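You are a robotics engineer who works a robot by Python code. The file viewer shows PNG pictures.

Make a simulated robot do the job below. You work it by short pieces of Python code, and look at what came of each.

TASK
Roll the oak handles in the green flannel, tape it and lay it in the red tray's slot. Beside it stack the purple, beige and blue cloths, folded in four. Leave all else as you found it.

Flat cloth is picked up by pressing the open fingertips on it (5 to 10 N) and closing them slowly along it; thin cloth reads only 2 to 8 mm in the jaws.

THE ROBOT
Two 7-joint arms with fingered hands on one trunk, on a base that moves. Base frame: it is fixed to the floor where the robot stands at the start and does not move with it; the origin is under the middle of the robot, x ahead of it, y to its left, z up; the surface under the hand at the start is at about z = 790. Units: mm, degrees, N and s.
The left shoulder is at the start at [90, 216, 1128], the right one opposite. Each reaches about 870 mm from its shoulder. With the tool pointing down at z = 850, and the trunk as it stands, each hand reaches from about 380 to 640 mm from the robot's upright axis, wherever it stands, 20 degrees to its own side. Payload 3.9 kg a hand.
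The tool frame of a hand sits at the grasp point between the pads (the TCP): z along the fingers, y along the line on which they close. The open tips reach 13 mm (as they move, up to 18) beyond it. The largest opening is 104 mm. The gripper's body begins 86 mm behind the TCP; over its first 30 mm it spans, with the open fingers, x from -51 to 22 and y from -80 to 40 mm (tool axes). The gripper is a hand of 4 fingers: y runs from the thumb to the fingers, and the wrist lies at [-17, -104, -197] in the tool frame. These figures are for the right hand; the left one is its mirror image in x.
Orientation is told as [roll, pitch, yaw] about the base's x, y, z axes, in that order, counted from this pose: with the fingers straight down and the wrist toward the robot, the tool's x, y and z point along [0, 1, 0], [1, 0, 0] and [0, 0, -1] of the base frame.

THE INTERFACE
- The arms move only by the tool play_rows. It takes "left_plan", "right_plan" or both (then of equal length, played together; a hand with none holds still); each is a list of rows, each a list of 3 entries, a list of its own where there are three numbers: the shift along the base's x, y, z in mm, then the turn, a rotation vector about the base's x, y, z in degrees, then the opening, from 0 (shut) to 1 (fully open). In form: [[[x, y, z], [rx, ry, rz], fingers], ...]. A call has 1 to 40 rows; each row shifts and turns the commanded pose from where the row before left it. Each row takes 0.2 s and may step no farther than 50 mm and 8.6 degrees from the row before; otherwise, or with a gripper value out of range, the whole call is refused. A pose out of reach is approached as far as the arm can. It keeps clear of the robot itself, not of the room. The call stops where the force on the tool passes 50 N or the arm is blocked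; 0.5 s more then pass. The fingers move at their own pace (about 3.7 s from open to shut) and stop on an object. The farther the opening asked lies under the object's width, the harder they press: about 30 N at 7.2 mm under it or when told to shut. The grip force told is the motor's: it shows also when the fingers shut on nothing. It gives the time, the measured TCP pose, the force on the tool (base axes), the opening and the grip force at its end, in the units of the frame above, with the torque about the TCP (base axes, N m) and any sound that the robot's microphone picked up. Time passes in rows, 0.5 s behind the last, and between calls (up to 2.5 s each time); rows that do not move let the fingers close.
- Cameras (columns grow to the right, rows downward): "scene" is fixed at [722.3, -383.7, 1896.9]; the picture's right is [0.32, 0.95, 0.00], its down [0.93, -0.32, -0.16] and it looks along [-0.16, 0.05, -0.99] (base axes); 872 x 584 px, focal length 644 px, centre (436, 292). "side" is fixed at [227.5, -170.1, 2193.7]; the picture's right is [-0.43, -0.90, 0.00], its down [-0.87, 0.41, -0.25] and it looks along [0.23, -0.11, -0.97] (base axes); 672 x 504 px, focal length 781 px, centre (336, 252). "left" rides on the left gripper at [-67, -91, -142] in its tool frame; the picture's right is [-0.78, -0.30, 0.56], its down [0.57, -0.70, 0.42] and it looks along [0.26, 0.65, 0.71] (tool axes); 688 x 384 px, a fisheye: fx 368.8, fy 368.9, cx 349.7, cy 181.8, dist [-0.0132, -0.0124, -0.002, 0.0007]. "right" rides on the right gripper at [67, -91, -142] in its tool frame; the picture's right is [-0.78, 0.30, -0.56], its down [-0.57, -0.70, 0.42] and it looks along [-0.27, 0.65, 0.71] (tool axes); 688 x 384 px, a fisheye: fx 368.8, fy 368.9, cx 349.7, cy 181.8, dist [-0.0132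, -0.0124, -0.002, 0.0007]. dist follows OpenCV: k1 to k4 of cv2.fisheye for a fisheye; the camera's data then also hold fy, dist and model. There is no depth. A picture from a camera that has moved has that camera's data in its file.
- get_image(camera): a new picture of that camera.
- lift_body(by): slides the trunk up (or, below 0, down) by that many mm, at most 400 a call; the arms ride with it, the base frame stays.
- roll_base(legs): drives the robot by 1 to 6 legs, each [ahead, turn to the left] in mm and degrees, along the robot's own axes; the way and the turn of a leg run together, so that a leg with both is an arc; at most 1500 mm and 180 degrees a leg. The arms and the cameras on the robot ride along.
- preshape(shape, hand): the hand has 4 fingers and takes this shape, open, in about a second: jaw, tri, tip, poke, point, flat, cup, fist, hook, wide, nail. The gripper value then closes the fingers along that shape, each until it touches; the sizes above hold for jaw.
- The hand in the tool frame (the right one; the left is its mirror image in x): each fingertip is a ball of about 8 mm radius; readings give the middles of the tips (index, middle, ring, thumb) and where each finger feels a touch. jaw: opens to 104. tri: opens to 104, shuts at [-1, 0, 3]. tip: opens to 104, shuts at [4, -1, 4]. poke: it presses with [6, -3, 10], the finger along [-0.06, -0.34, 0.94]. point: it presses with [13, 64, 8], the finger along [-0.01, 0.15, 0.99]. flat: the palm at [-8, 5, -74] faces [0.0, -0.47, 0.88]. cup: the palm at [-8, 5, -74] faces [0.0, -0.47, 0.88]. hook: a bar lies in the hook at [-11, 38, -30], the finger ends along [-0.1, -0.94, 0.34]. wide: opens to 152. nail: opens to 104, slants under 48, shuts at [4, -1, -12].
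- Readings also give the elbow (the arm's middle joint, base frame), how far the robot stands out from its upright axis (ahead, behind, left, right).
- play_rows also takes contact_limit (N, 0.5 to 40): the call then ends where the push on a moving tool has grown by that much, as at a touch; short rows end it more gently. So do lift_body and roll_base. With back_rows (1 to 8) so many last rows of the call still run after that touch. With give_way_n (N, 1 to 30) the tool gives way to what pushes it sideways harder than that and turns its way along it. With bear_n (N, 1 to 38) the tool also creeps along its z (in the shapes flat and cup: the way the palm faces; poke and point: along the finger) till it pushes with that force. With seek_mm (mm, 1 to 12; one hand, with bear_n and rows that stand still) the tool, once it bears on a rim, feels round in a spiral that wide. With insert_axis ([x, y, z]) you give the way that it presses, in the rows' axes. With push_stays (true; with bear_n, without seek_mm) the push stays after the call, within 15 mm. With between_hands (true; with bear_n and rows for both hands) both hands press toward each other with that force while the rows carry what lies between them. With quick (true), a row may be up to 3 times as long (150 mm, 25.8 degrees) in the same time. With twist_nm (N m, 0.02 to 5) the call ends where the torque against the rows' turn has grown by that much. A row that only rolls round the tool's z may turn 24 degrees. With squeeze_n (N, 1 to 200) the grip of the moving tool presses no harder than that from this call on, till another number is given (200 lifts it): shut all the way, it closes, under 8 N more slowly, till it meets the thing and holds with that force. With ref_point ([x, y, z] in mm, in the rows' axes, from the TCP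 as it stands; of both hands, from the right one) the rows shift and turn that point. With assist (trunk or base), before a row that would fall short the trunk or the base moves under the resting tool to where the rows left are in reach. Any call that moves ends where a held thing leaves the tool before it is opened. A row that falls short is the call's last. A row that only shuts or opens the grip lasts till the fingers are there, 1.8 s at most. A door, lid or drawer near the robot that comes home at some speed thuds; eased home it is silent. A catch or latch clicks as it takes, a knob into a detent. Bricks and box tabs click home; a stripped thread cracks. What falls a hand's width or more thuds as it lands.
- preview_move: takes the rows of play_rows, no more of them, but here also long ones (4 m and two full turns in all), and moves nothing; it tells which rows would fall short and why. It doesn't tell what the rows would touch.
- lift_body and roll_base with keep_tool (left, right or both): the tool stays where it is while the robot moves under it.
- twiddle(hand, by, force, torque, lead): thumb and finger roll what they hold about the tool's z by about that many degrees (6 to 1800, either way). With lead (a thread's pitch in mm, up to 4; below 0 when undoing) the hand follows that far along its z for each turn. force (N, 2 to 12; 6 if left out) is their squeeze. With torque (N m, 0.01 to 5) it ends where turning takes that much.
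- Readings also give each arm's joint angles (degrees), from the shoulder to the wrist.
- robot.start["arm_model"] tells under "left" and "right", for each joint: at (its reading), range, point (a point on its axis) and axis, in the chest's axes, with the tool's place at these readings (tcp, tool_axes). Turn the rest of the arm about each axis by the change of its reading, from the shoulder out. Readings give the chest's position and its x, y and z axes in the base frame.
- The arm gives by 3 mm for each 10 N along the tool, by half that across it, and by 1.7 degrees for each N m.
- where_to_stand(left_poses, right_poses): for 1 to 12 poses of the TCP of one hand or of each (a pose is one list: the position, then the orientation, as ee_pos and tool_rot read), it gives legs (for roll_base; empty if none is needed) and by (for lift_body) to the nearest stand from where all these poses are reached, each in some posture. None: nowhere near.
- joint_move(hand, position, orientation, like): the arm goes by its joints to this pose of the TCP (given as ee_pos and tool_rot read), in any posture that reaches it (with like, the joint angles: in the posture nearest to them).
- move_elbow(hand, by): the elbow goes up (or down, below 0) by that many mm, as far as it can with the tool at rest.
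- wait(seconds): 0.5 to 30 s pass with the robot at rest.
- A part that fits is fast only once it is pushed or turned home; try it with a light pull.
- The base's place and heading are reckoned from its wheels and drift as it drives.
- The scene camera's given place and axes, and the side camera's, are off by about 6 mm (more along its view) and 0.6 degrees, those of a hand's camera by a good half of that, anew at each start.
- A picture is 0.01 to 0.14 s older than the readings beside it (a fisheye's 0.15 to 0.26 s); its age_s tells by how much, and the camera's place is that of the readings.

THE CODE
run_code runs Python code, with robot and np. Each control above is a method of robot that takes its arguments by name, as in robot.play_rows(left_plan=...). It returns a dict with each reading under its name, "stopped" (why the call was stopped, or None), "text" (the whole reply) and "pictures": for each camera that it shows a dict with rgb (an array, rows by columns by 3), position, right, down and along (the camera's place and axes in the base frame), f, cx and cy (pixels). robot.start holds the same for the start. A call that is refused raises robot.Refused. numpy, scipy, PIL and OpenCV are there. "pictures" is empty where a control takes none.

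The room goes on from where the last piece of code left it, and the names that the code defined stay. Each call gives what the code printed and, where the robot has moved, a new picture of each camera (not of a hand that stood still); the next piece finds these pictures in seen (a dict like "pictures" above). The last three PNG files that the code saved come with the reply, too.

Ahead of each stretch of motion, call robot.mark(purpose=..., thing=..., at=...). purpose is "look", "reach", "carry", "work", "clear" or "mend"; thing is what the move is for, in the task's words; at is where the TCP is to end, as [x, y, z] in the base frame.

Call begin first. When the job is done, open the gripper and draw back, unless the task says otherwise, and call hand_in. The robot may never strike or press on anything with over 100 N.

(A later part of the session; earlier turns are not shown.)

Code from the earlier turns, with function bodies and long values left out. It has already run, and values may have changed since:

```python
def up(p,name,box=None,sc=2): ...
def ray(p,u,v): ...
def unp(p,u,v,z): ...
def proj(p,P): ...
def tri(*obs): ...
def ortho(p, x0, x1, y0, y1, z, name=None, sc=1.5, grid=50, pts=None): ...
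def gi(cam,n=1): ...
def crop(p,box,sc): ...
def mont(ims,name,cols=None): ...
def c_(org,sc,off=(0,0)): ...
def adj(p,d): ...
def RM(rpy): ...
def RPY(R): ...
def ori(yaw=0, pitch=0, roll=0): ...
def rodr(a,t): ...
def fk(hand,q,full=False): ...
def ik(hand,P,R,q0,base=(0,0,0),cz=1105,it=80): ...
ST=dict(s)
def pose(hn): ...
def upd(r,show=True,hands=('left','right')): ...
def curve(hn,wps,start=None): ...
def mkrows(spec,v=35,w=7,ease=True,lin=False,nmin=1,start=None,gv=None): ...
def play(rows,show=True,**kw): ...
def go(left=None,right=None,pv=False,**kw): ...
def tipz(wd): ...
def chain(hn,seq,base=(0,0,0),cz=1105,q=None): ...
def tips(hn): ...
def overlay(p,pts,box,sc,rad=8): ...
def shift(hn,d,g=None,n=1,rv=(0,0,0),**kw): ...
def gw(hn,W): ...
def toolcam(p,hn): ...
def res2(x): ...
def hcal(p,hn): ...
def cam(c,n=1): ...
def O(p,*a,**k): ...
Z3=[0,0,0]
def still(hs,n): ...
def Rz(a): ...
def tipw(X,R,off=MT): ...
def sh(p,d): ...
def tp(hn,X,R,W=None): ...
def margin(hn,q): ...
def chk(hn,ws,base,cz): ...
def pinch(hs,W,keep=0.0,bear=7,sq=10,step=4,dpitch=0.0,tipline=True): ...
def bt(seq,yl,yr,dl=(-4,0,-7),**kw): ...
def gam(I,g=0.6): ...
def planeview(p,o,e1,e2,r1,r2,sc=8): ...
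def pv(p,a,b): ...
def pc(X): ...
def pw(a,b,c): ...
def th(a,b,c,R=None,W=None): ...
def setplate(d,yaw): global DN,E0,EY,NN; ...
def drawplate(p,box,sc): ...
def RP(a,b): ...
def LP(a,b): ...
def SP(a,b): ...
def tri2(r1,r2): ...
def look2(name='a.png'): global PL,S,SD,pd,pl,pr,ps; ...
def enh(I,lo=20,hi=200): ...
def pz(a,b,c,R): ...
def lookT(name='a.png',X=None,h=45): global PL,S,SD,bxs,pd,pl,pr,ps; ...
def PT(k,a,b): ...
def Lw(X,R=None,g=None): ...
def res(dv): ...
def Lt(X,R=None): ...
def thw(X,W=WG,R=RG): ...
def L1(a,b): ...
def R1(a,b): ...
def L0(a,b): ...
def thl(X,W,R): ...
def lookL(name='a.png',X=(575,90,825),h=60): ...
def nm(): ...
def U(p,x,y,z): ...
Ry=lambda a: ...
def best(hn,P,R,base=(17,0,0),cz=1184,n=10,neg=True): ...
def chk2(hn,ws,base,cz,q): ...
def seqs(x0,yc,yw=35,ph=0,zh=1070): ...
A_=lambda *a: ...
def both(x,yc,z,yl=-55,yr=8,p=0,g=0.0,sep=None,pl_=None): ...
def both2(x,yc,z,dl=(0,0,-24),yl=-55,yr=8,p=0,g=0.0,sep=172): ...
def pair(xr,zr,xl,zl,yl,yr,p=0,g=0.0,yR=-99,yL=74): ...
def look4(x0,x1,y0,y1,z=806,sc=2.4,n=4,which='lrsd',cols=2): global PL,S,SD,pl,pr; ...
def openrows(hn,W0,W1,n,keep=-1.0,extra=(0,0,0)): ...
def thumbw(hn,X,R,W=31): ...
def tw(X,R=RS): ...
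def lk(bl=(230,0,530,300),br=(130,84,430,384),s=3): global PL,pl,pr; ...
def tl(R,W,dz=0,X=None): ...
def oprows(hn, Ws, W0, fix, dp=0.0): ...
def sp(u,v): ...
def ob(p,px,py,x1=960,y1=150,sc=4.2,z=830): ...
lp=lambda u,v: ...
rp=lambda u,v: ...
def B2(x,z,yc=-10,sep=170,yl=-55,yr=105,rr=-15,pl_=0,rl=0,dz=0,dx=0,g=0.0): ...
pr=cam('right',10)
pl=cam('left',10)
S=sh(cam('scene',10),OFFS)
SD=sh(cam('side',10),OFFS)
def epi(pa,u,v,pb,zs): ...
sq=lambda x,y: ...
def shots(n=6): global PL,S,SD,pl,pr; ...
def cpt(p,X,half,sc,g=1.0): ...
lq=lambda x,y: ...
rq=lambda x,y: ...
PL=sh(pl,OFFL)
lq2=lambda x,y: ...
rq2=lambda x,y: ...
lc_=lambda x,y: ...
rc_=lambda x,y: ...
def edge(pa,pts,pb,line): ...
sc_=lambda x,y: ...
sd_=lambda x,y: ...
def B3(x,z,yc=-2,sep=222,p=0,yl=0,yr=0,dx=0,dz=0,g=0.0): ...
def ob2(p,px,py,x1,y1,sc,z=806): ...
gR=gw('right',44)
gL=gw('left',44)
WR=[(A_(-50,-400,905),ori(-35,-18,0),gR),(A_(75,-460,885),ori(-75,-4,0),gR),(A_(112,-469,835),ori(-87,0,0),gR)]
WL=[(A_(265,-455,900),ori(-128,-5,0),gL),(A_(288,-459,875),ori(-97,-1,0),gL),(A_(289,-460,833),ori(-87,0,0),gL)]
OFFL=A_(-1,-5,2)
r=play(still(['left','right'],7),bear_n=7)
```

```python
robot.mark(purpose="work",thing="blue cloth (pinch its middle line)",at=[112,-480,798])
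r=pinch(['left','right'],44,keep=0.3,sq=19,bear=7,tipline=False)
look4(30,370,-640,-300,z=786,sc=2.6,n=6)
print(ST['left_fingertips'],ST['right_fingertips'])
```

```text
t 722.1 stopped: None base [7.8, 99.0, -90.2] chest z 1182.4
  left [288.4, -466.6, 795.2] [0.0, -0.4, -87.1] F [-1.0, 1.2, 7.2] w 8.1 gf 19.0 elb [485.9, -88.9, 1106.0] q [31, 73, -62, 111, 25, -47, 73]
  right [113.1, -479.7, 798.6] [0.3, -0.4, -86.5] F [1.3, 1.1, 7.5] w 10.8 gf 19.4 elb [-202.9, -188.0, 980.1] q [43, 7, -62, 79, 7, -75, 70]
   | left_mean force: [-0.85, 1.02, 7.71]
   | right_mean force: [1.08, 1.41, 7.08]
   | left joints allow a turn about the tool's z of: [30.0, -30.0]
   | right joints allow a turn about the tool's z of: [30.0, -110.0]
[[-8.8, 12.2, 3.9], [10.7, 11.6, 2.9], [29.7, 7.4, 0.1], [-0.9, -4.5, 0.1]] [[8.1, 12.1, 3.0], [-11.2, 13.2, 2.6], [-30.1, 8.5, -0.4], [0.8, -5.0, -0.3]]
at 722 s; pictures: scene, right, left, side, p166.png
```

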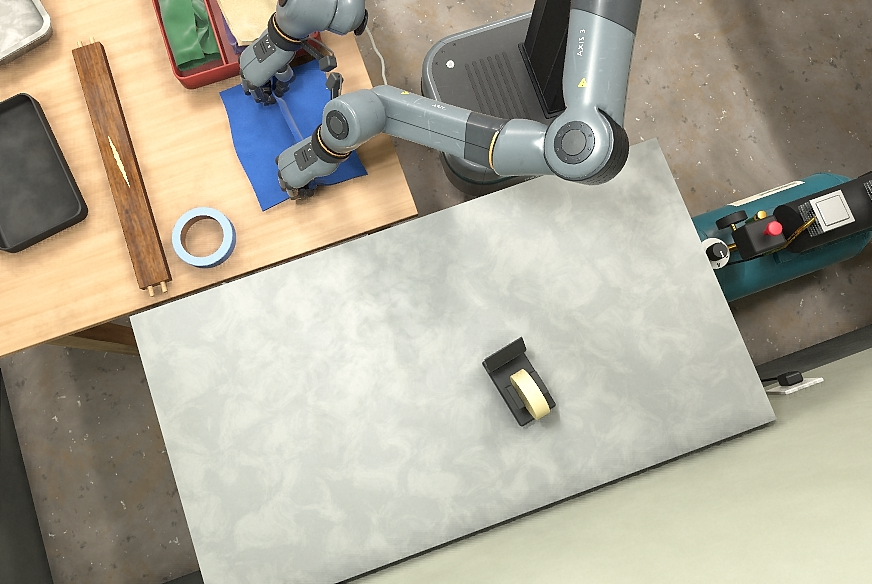

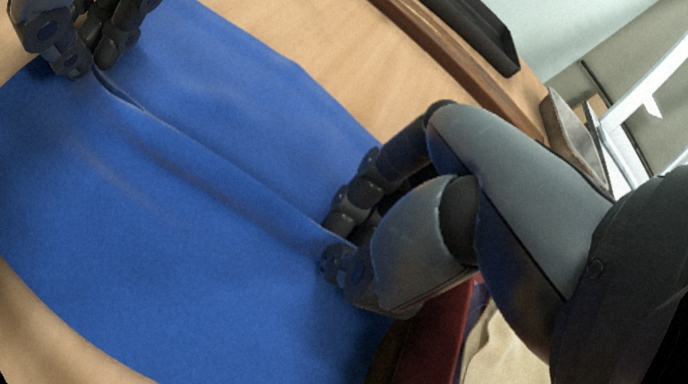

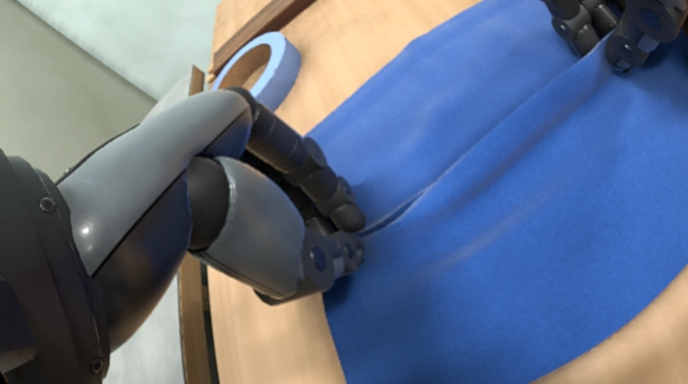

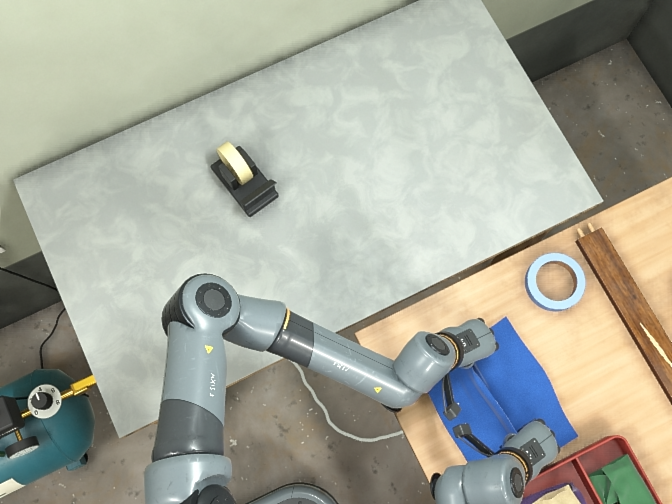

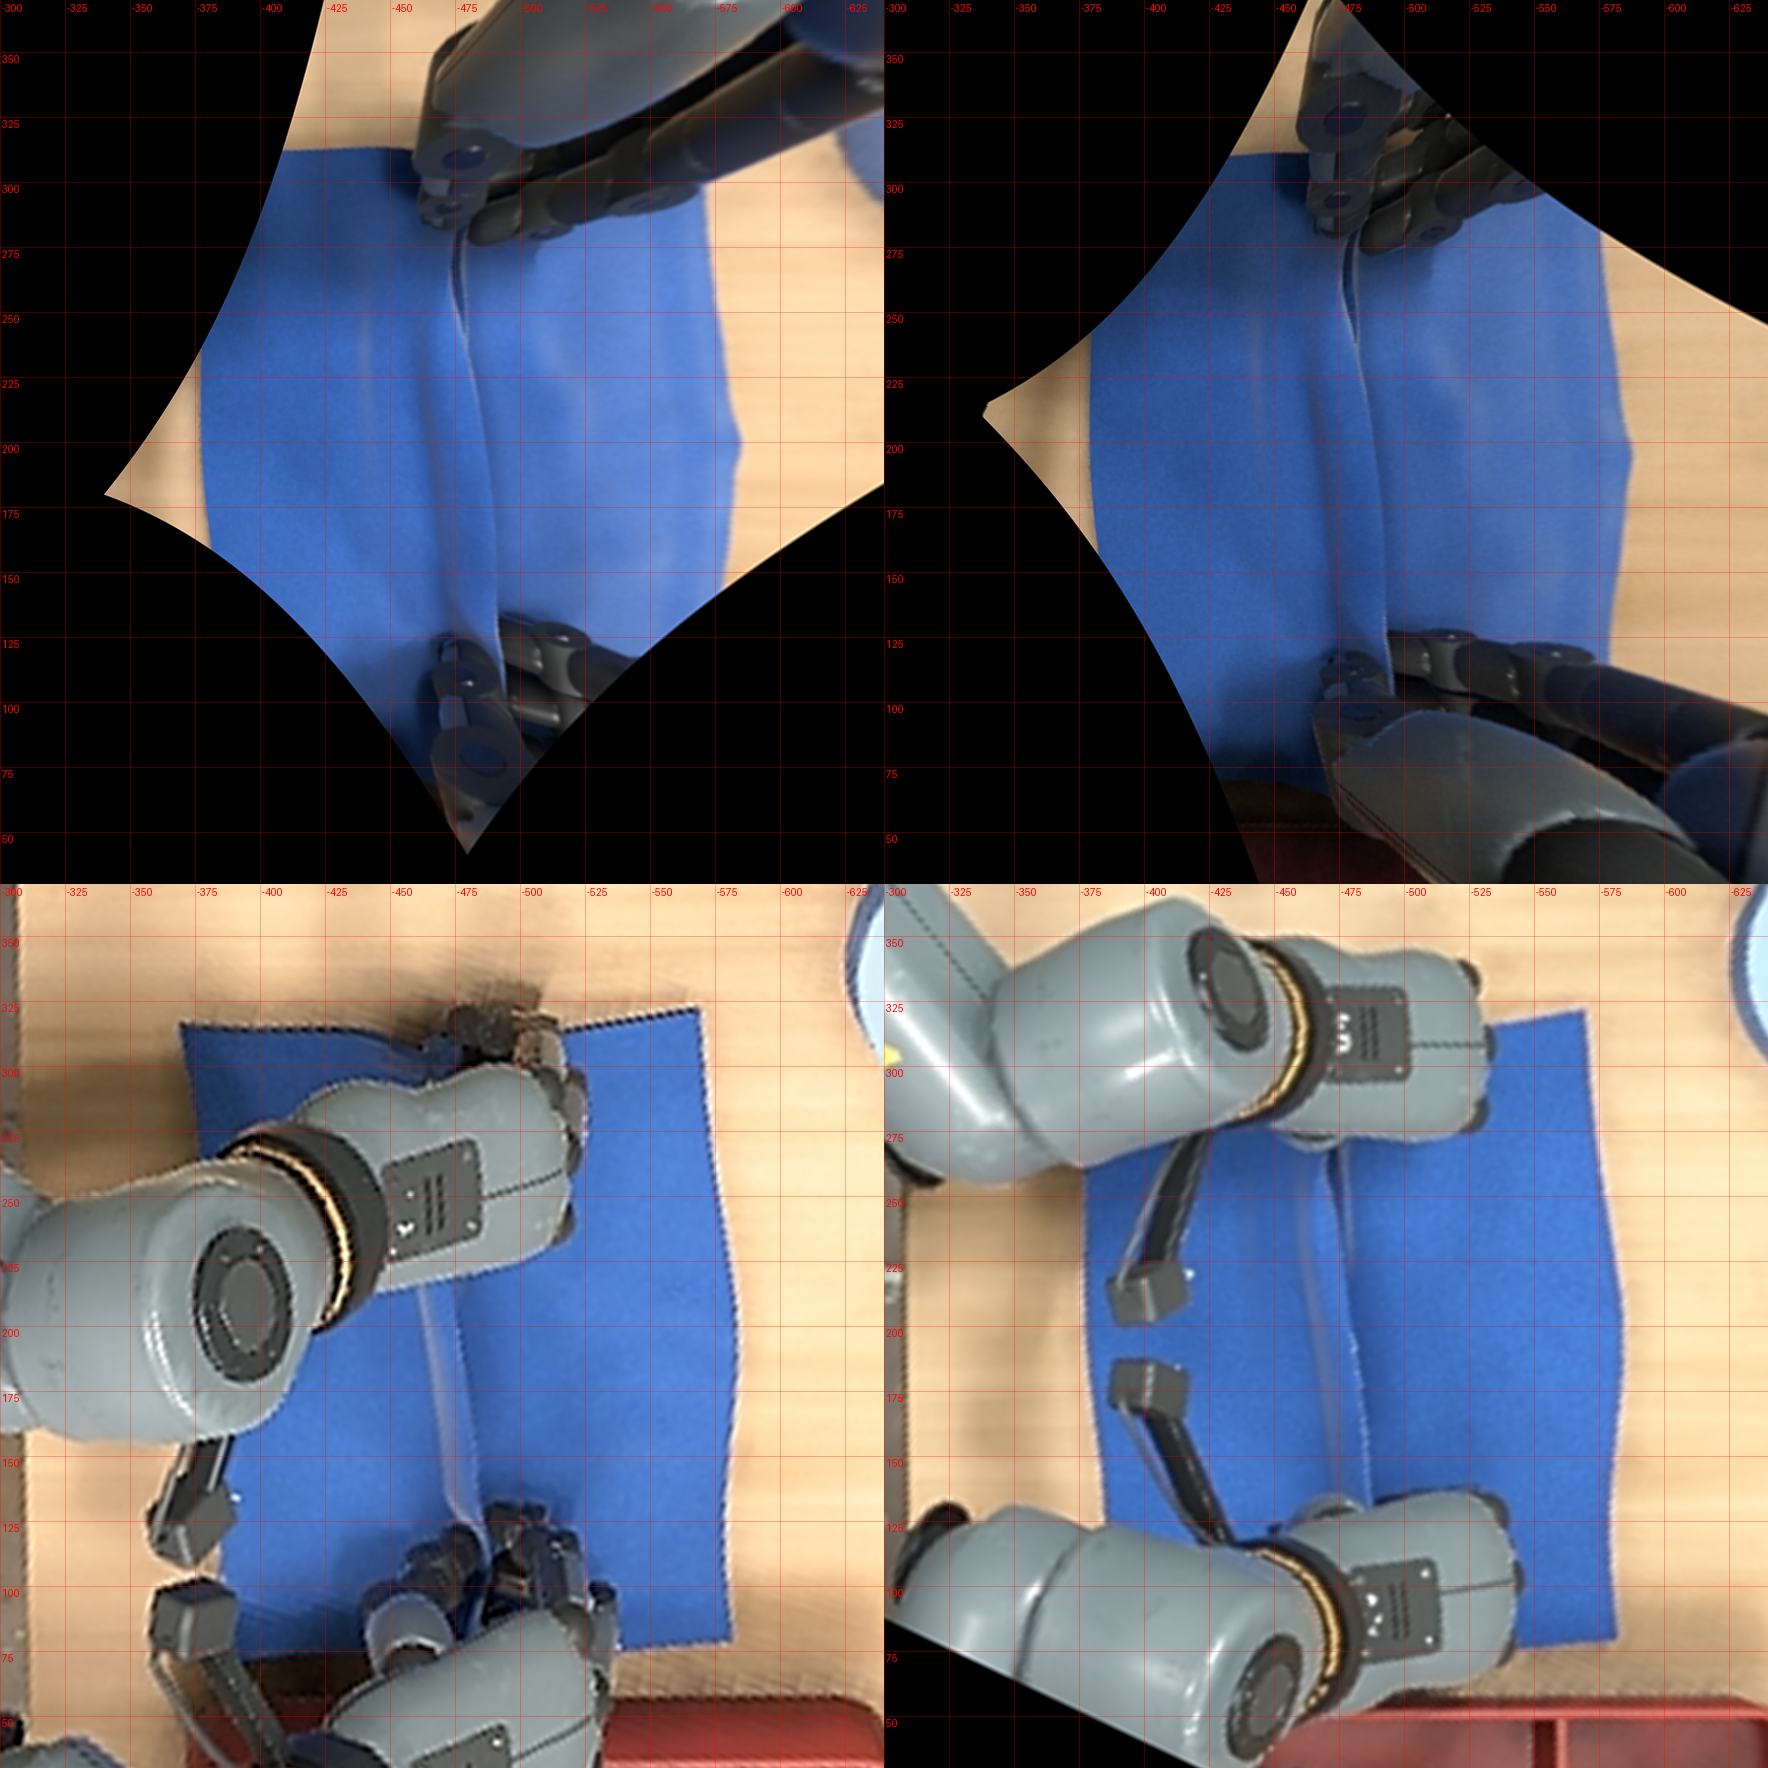

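```python
r=play(still(['left','right'],5),bear_n=3,squeeze_n=20)
robot.mark(purpose="work",thing="blue cloth (first fold)",at=[113,-480,860])
rr=[[[0,0,z],Z3,0.0] for z in (2,3,5,8,10,10,8,4)]
r=play({'left_plan':rr,'right_plan':rr})
shots(6)
print(ST['left_fingertips'],ST['right_fingertips'])
mont([cpt(pl,pose('left')[0],70,5,0.7),cpt(pr,pose('right')[0],70,5,0.7),cpt(pr,pose('left')[0]+OFFL,60,6,0.7),cpt(S,pose('left')[0]+OFFL,36,10,0.7)],nm(),2)
```

```text
t 723.2 stopped: None base [7.8, 99.0, -90.2] chest z 1182.3
  left [288.3, -466.8, 795.7] [-0.1, -0.1, -87.1] F [-1.1, 0.9, 3.1] w 6.2 gf 19.7 elb [486.1, -89.0, 1106.9] q [31, 73, -62, 111, 26, -47, 73]
  right [112.9, -479.4, 799.6] [0.2, -0.1, -86.6] F [1.5, 1.0, 3.7] w 8.3 gf 19.8 elb [-202.9, -188.0, 980.1] q [43, 8, -62, 79, 7, -76, 70]
   | left_mean force: [-0.91, 1.01, 4.86]
   | right_mean force: [1.34, 1.0, 5.08]
   | left joints allow a turn about the tool's z of: [30.0, -30.0]
   | right joints allow a turn about the tool's z of: [30.0, -110.0]
t 725.1 stopped: None base [7.8, 99.0, -90.2] chest z 1182.4
  left [289.4, -466.9, 843.7] [0.0, 0.0, -87.0] F [-1.1, 0.2, -0.7] w 6.2 gf 20.0 elb [494.0, -84.9, 1134.8] q [33, 78, -60, 117, 32, -51, 71]
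  right [112.8, -480.5, 847.1] [0.1, 0.0, -86.7] F [0.5, 0.2, -0.2] w 8.1 gf 20.3 elb [-203.0, -195.9, 988.9] q [45, 8, -59, 84, 9, -82, 67]
   | left joints allow a turn about the tool's z of: [40.0, -30.0]
   | right joints allow a turn about the tool's z of: [30.0, -120.0]
[[-8.8, 12.2, 3.9], [11.3, 11.2, 3.5], [30.2, 5.7, -0.5], [-0.9, -4.5, 0.1]] [[7.2, 12.4, 3.9], [-11.5, 11.6, 2.6], [-30.5, 6.8, 0.3], [0.1, -2.9, 0.1]]
(271, 173, 411, 313) 5
(274, 183, 414, 323) 5
(10, -8, 130, 112) 6
(266, 130, 338, 202) 10
at 725 s; pictures: scene, right, left, side, p167.png
```

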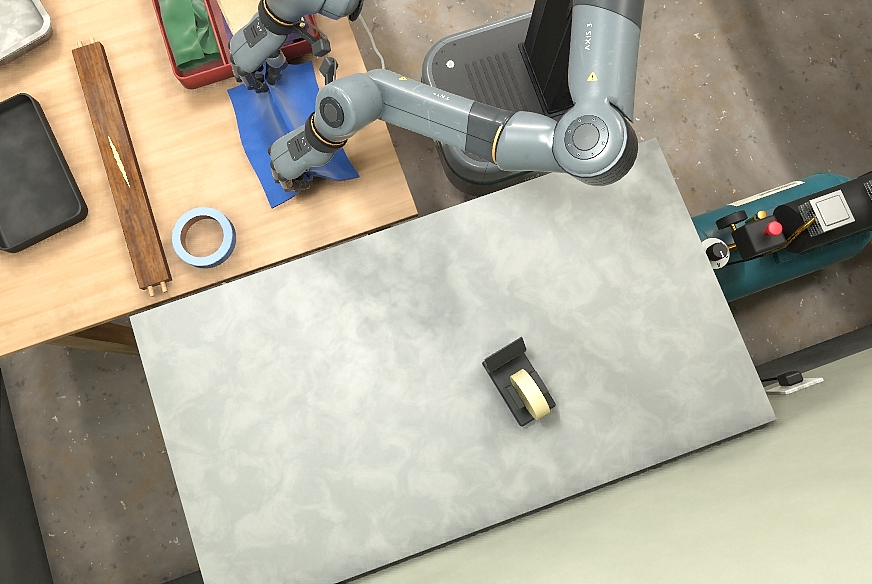

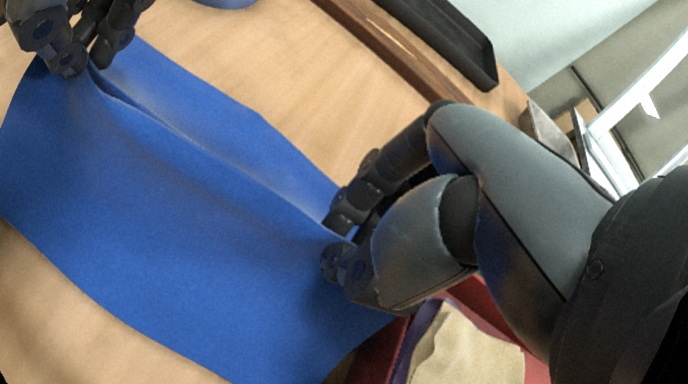

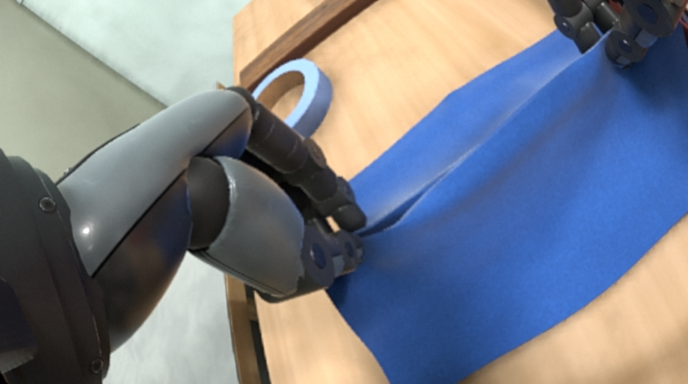

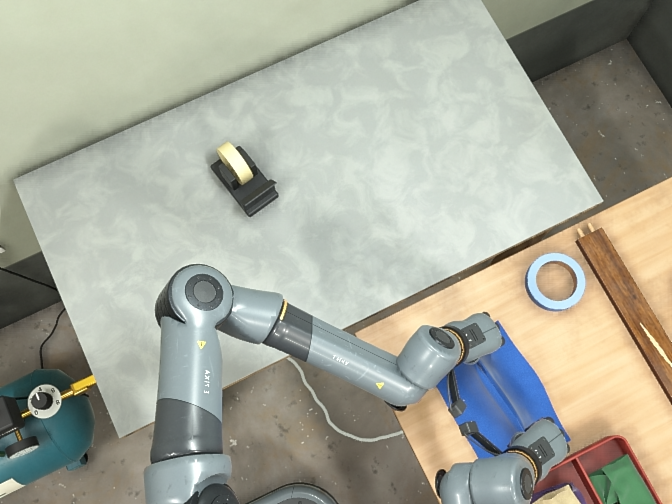

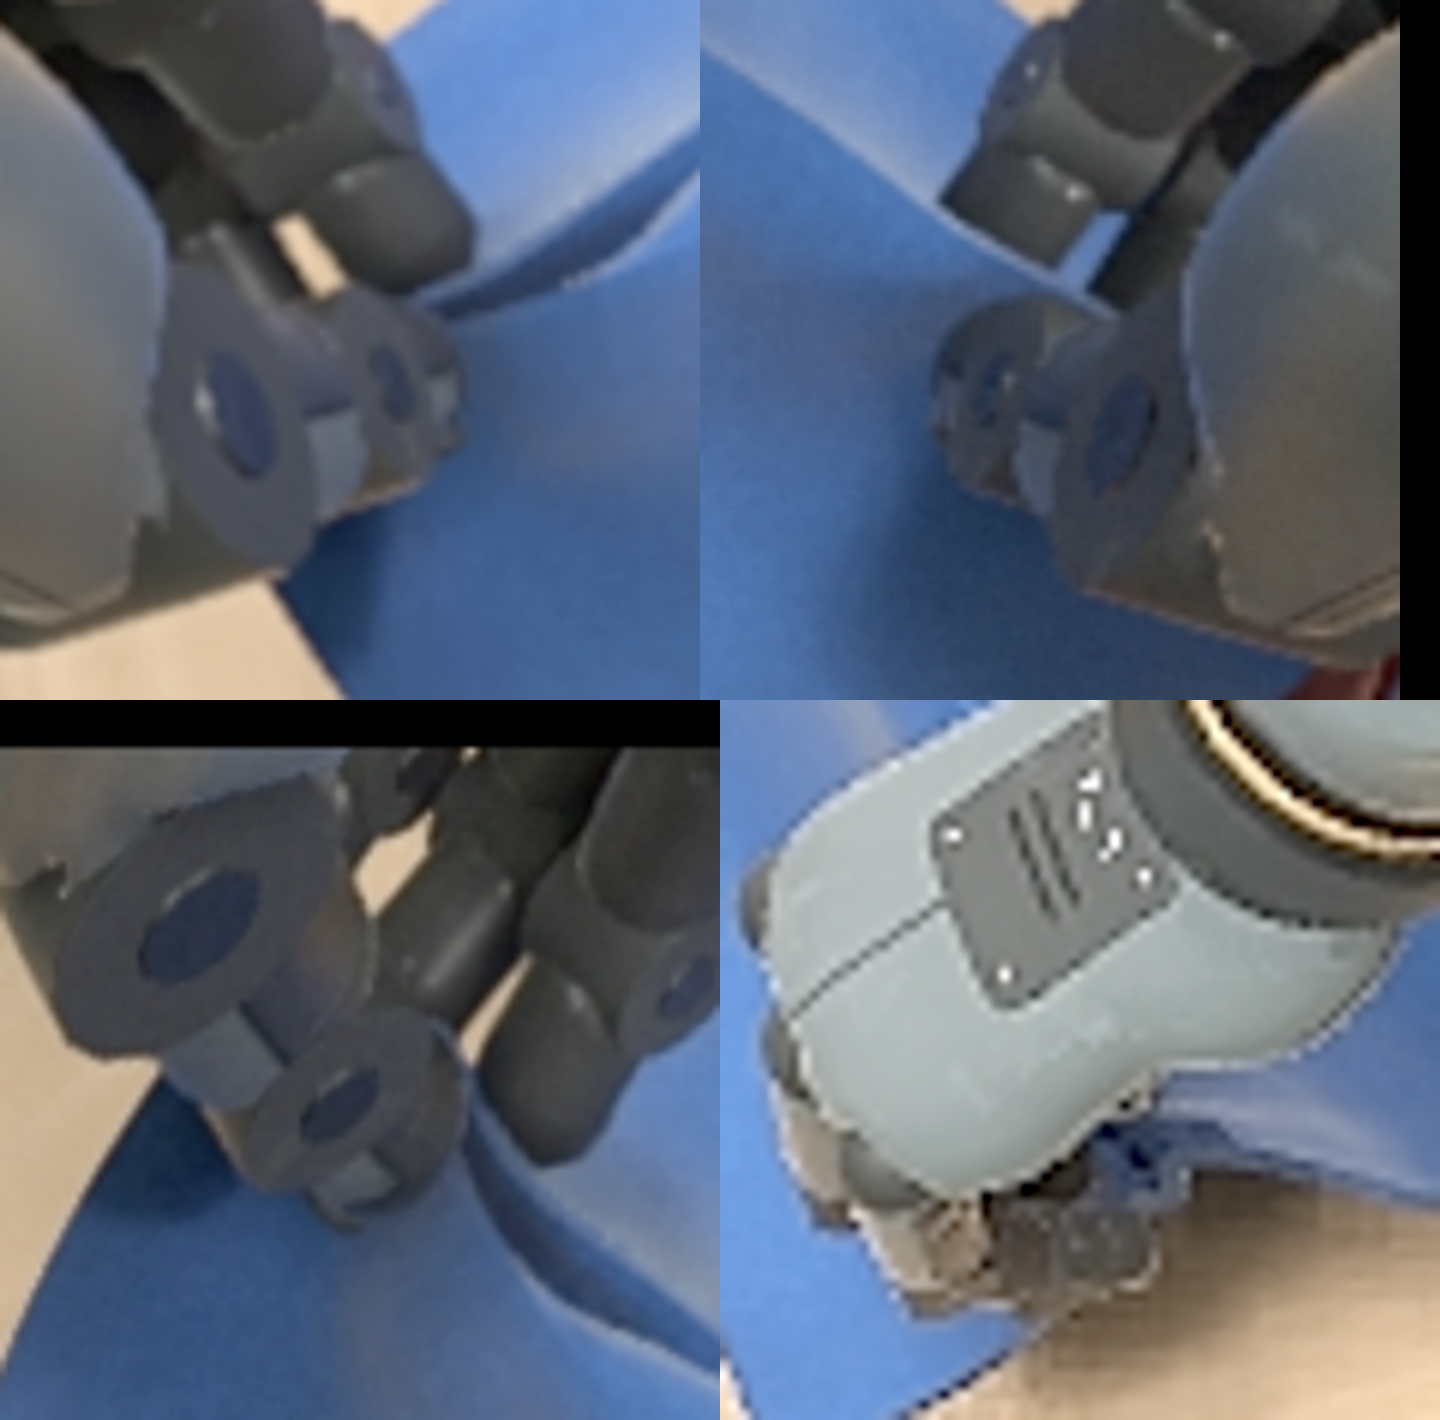

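```python
def BB(y,z,p,yaw=-87,g=0.0,dy=13.5,dz=-3.5,xl=289.3,xr=112.8):
    return (A_(xl,y+dy,z+dz),ori(yaw,p,0),g),(A_(xr,y,z),ori(yaw,p,0),g)
ws=[BB(-480,895,0),BB(-472,926,6),BB(-430,932,18),BB(-392,926,25,yaw=-88,dy=10)]
go(left=[w[0] for w in ws],right=[w[1] for w in ws],v=13,w=5,pv=True)
```

```text
14 rows: every row is in reach
left fingertips at the last pose, as now bent (base frame): [[282.0, -391.0, 914.0], [301.0, -390.0, 915.0], [319.0, -386.0, 920.0], [288.0, -378.0, 924.0]]
right fingertips at the last pose, as now bent (base frame): [[120.0, -401.0, 917.0], [101.0, -402.0, 918.0], [82.0, -399.0, 923.0], [113.0, -388.0, 928.0]]
at 725 s; pictures: scene, side
```

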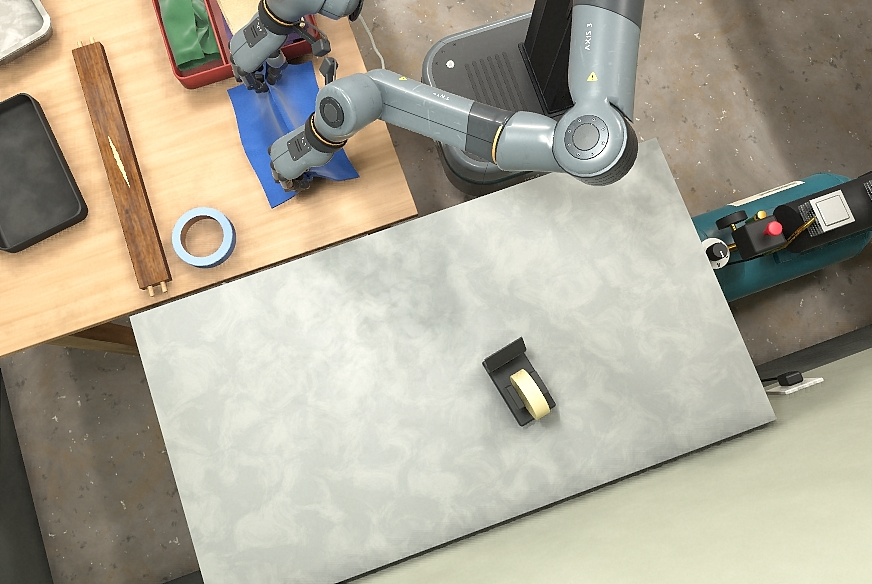

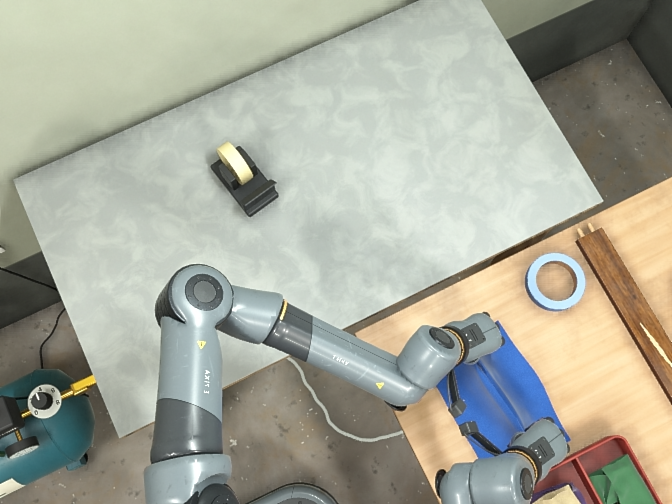

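```python
robot.mark(purpose="work",thing="blue cloth (first fold)",at=[113,-392,926])
r=go(left=[w[0] for w in ws],right=[w[1] for w in ws],v=13,w=5)
shots(6)
Xc=A_(195,-385,850)
mont([gam(pl['rgb'],0.7) if False else cpt(PL,Xc,170,2.4,0.7),cpt(pr,Xc,170,2.4,0.7),cpt(S,Xc,90,4.5,0.7),cpt(SD,Xc,90,4.5,0.7)],nm(),2)
```

```text
t 728.2 stopped: None base [7.8, 99.0, -90.2] chest z 1183.0
  left [289.0, -381.9, 922.4] [-0.1, 25.2, -88.2] F [-0.9, -0.3, -0.3] w 6.0 gf 20.2 elb [500.0, -81.0, 1201.0] q [45, 88, -53, 126, 77, -72, 53]
  right [112.6, -392.6, 926.2] [-0.3, 24.7, -88.0] F [0.7, 0.2, 0.2] w 6.2 gf 20.2 elb [-216.0, -246.0, 1057.0] q [60, 14, -57, 96, 48, -103, 76]
   | left joints allow a turn about the tool's z of: [200.0, -30.0]
   | right joints allow a turn about the tool's z of: [30.0, -130.0]
(333, -10, 673, 330) 2.4
(28, 11, 368, 351) 2.4
(244, 11, 424, 191) 4.5
(363, 333, 543, 513) 4.5
at 729 s; pictures: scene, right, left, side, p168.png
```

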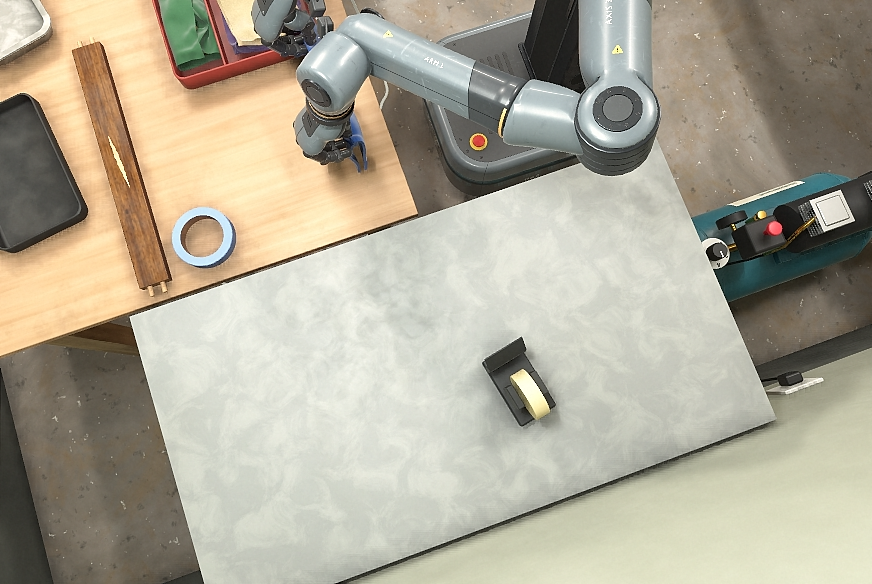

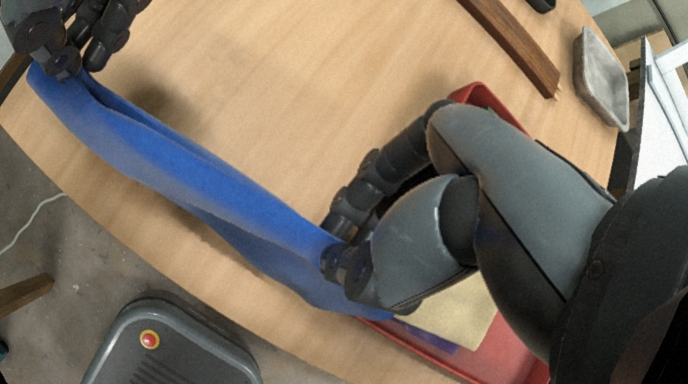

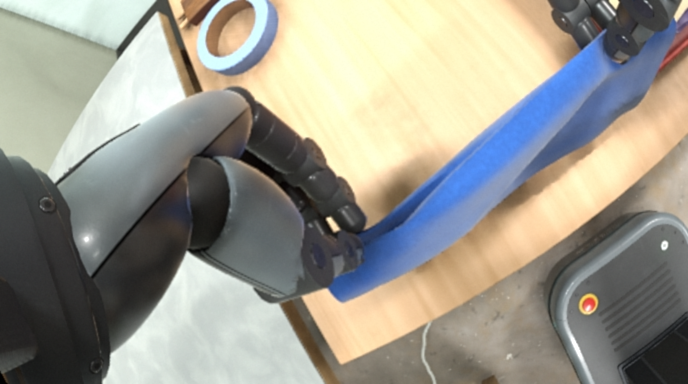

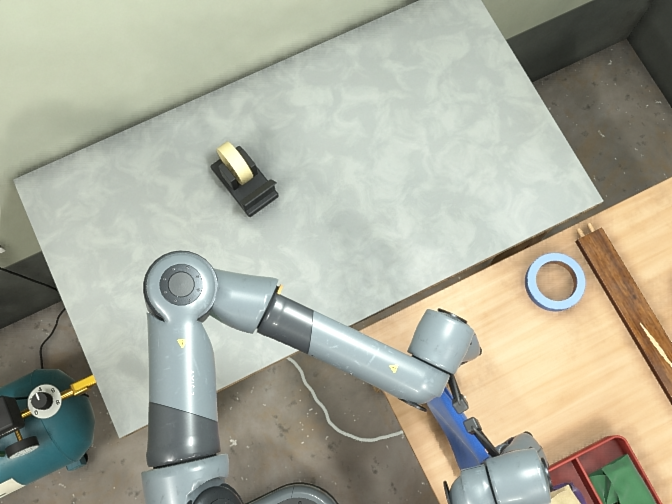

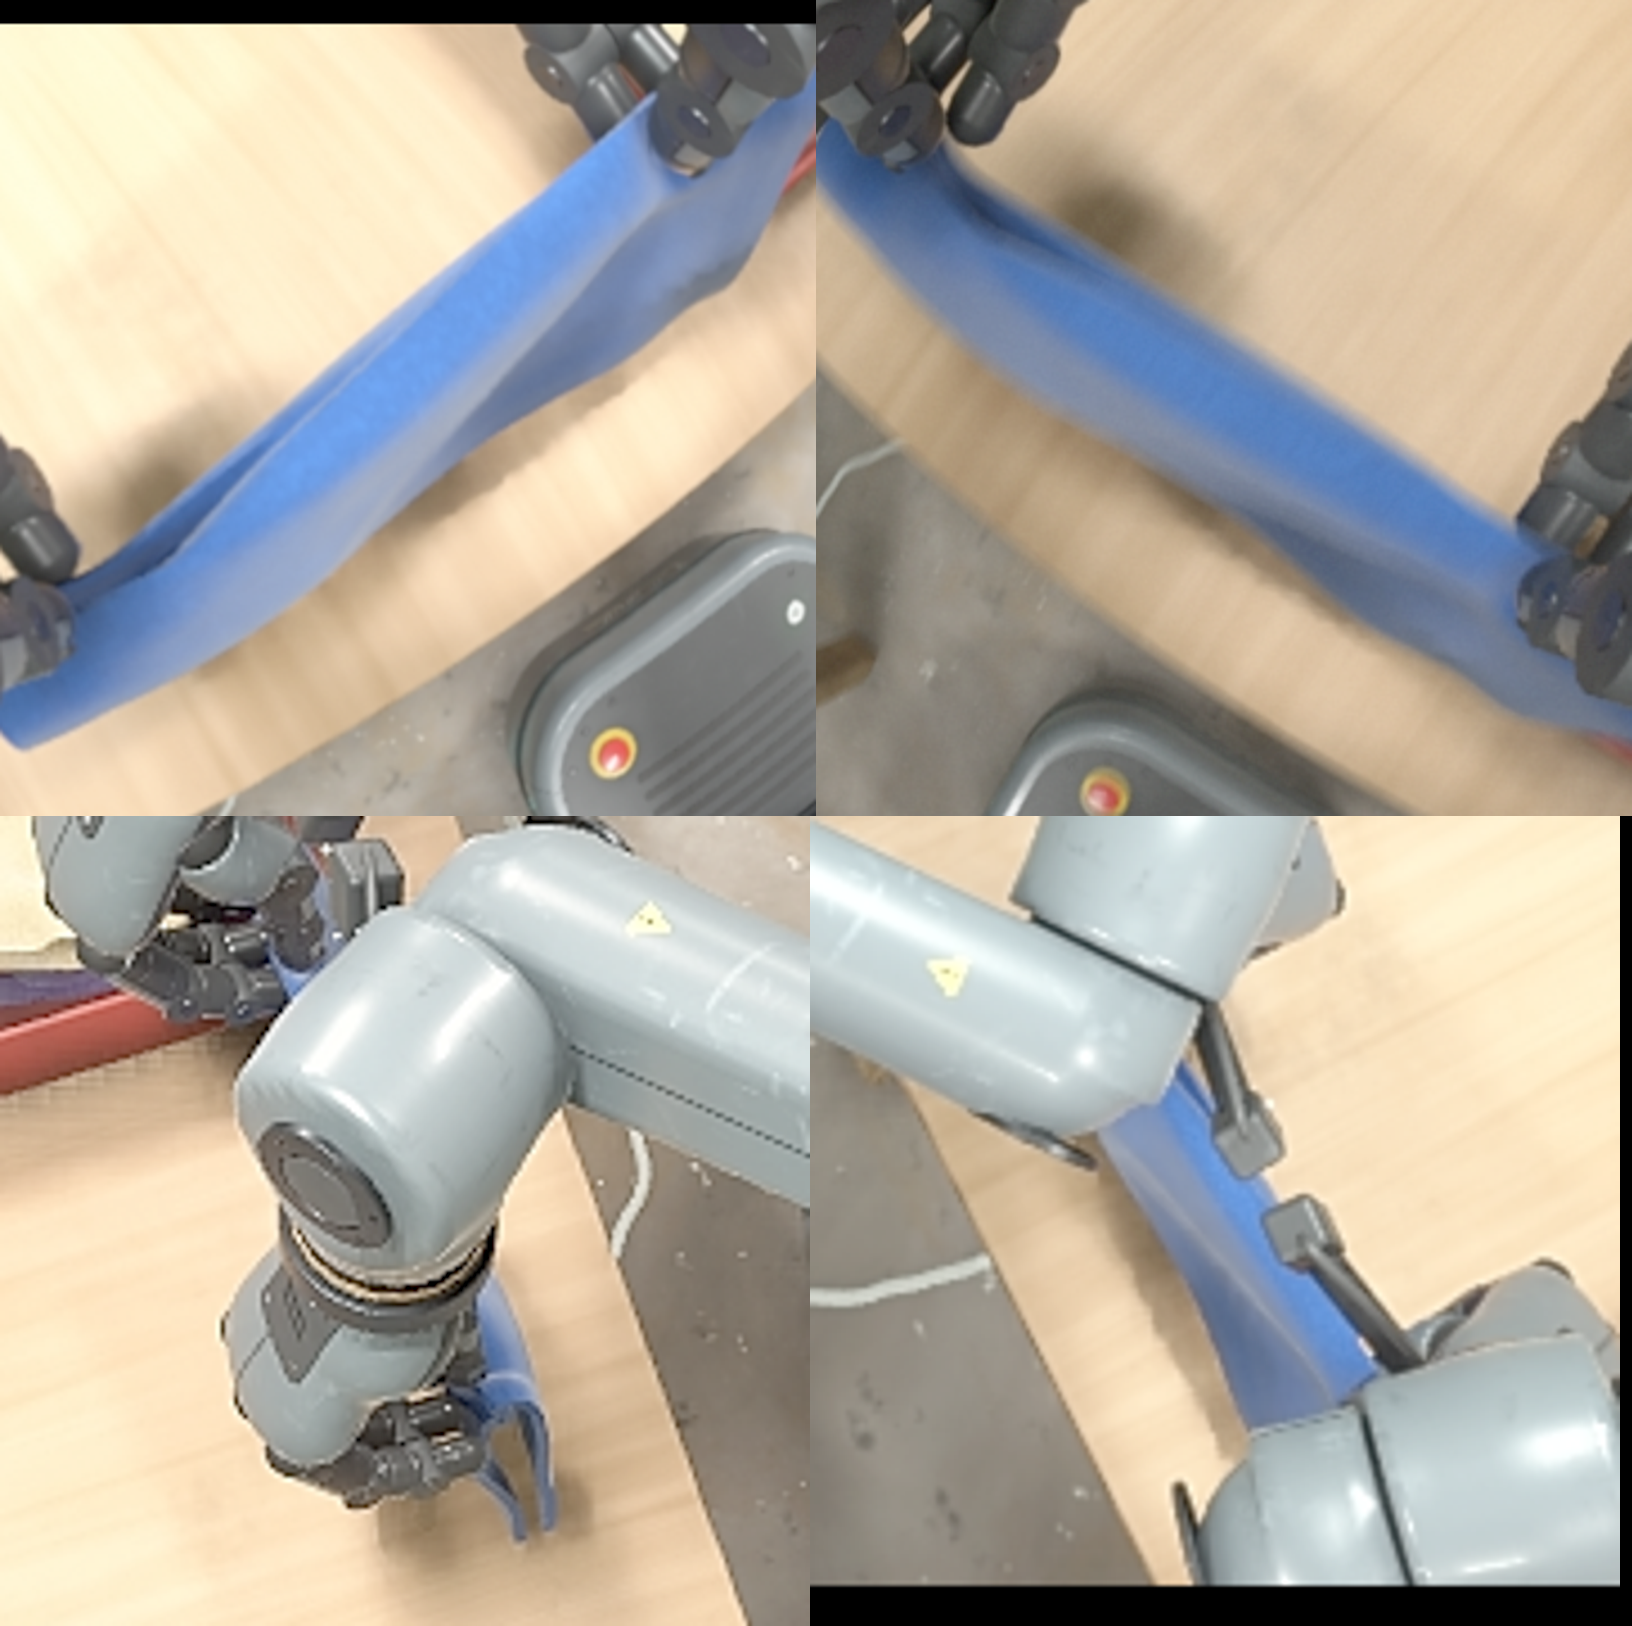

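```python
def onx(p,u,v,x):
    o,d=ray(p,u,v);return (o+d*(x-o[0])/d[0]).round(1)
for x in (305,313,320):
    print(x,onx(S,358.6,171.5,x),onx(S,365.3,168.7,x))
shots(8)
mont([cpt(PL,A_(130,-370,820),110,3.8,0.6),cpt(pr,A_(130,-370,820),110,3.8,0.6),cpt(S,A_(310,-370,850),35,12,0.6),cpt(SD,A_(170,-370,820),50,8.4,0.6)],nm(),2)
```

```text
305 [ 305.  -383.6  784.9] [ 305.  -370.5  788.1]
313 [ 313.  -383.6  806.2] [ 313.  -370.8  809.4]
320 [ 320.  -383.7  824.9] [ 320.  -371.1  827.9]
(471, 25, 691, 245) 3.8
(147, 141, 367, 361) 3.8
(327, 123, 397, 193) 12
(400, 391, 500, 491) 8.4
at 730 s; pictures: p169.png
```

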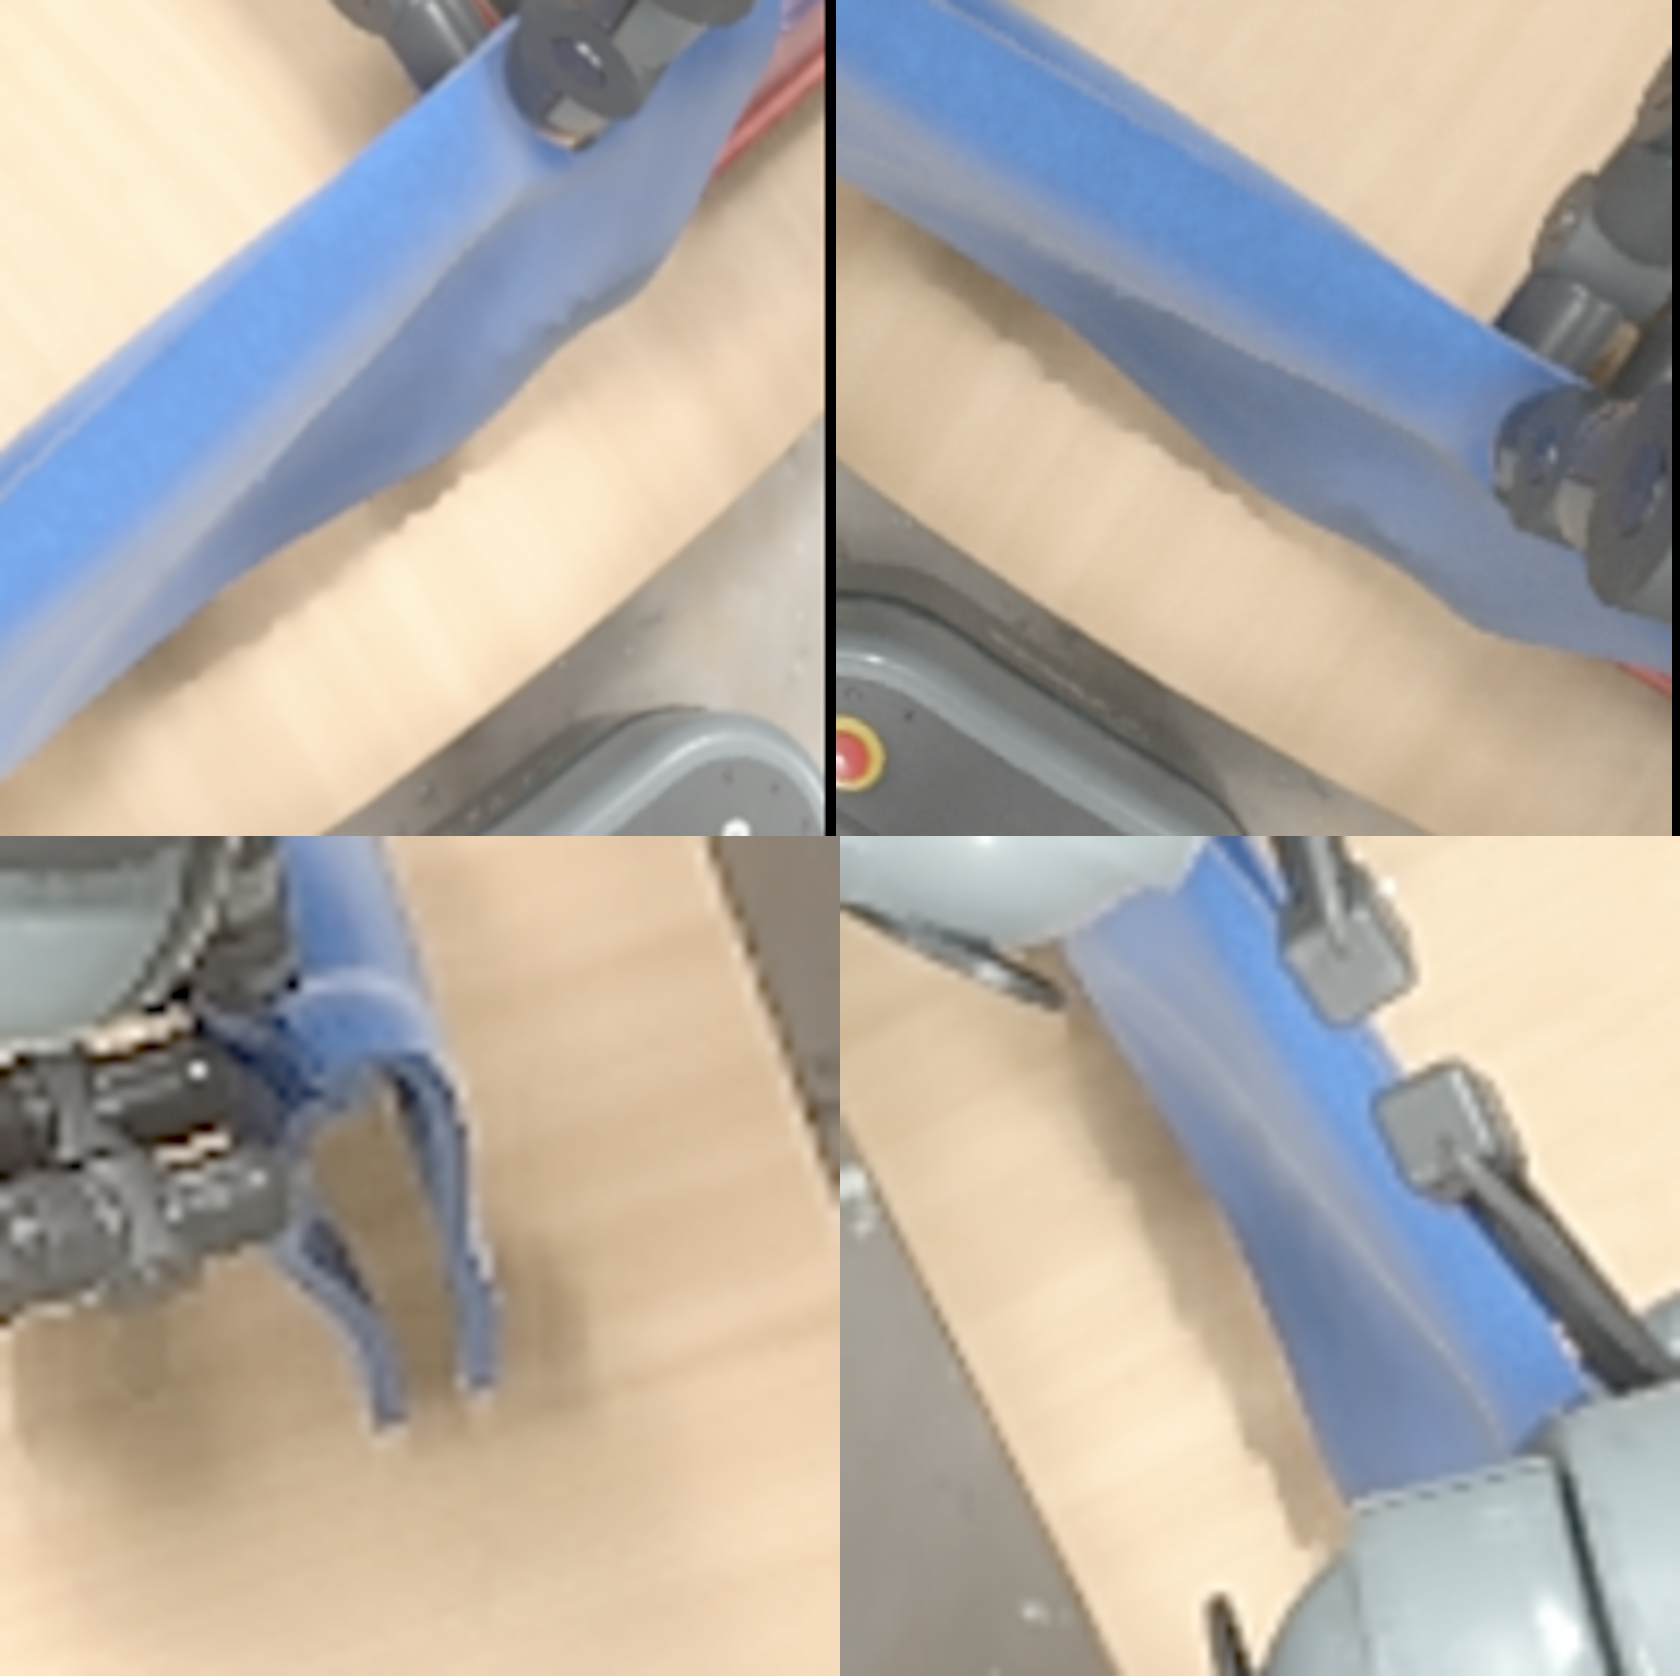

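```python
robot.mark(purpose="work",thing="blue cloth (first fold)",at=[113,-525,806])
ws=[BB(-397,912,25,yaw=-88,dy=8),BB(-412,900,25,yaw=-89,dy=6),BB(-440,895,25,yaw=-89,dy=5),BB(-460,889,25,yaw=-89,dy=5)]
r=go(left=[w[0] for w in ws],right=[w[1] for w in ws],v=8,w=5)
shots(8)
mont([cpt(PL,A_(160,-430,820),150,2.8,0.6),cpt(pr,A_(220,-430,820),150,2.8,0.6),cpt(S,A_(310,-420,830),45,9,0.6),cpt(SD,A_(190,-420,820),80,5,0.6)],nm(),2)
```

```text
t 732.4 stopped: None base [7.8, 99.0, -90.2] chest z 1182.5
  left [289.5, -454.4, 885.0] [0.0, 24.9, -89.0] F [-0.9, 0.1, -0.3] w 6.0 gf 19.8 elb [473.9, -136.0, 1158.1] q [50, 74, -59, 107, 73, -72, 47]
  right [112.5, -459.6, 889.0] [0.0, 25.4, -89.2] F [0.8, 0.1, 0.1] w 6.2 gf 19.9 elb [-197.2, -257.0, 1080.1] q [66, 12, -61, 77, 52, -92, 70]
   | left joints allow a turn about the tool's z of: [110.0, -20.0]
   | right joints allow a turn about the tool's z of: [30.0, -90.0]
(421, 11, 721, 311) 2.8
(-2, 36, 298, 336) 2.8
(291, 126, 381, 216) 9
(390, 337, 550, 497) 5
at 732 s; pictures: scene, right, left, side, p170.png
```

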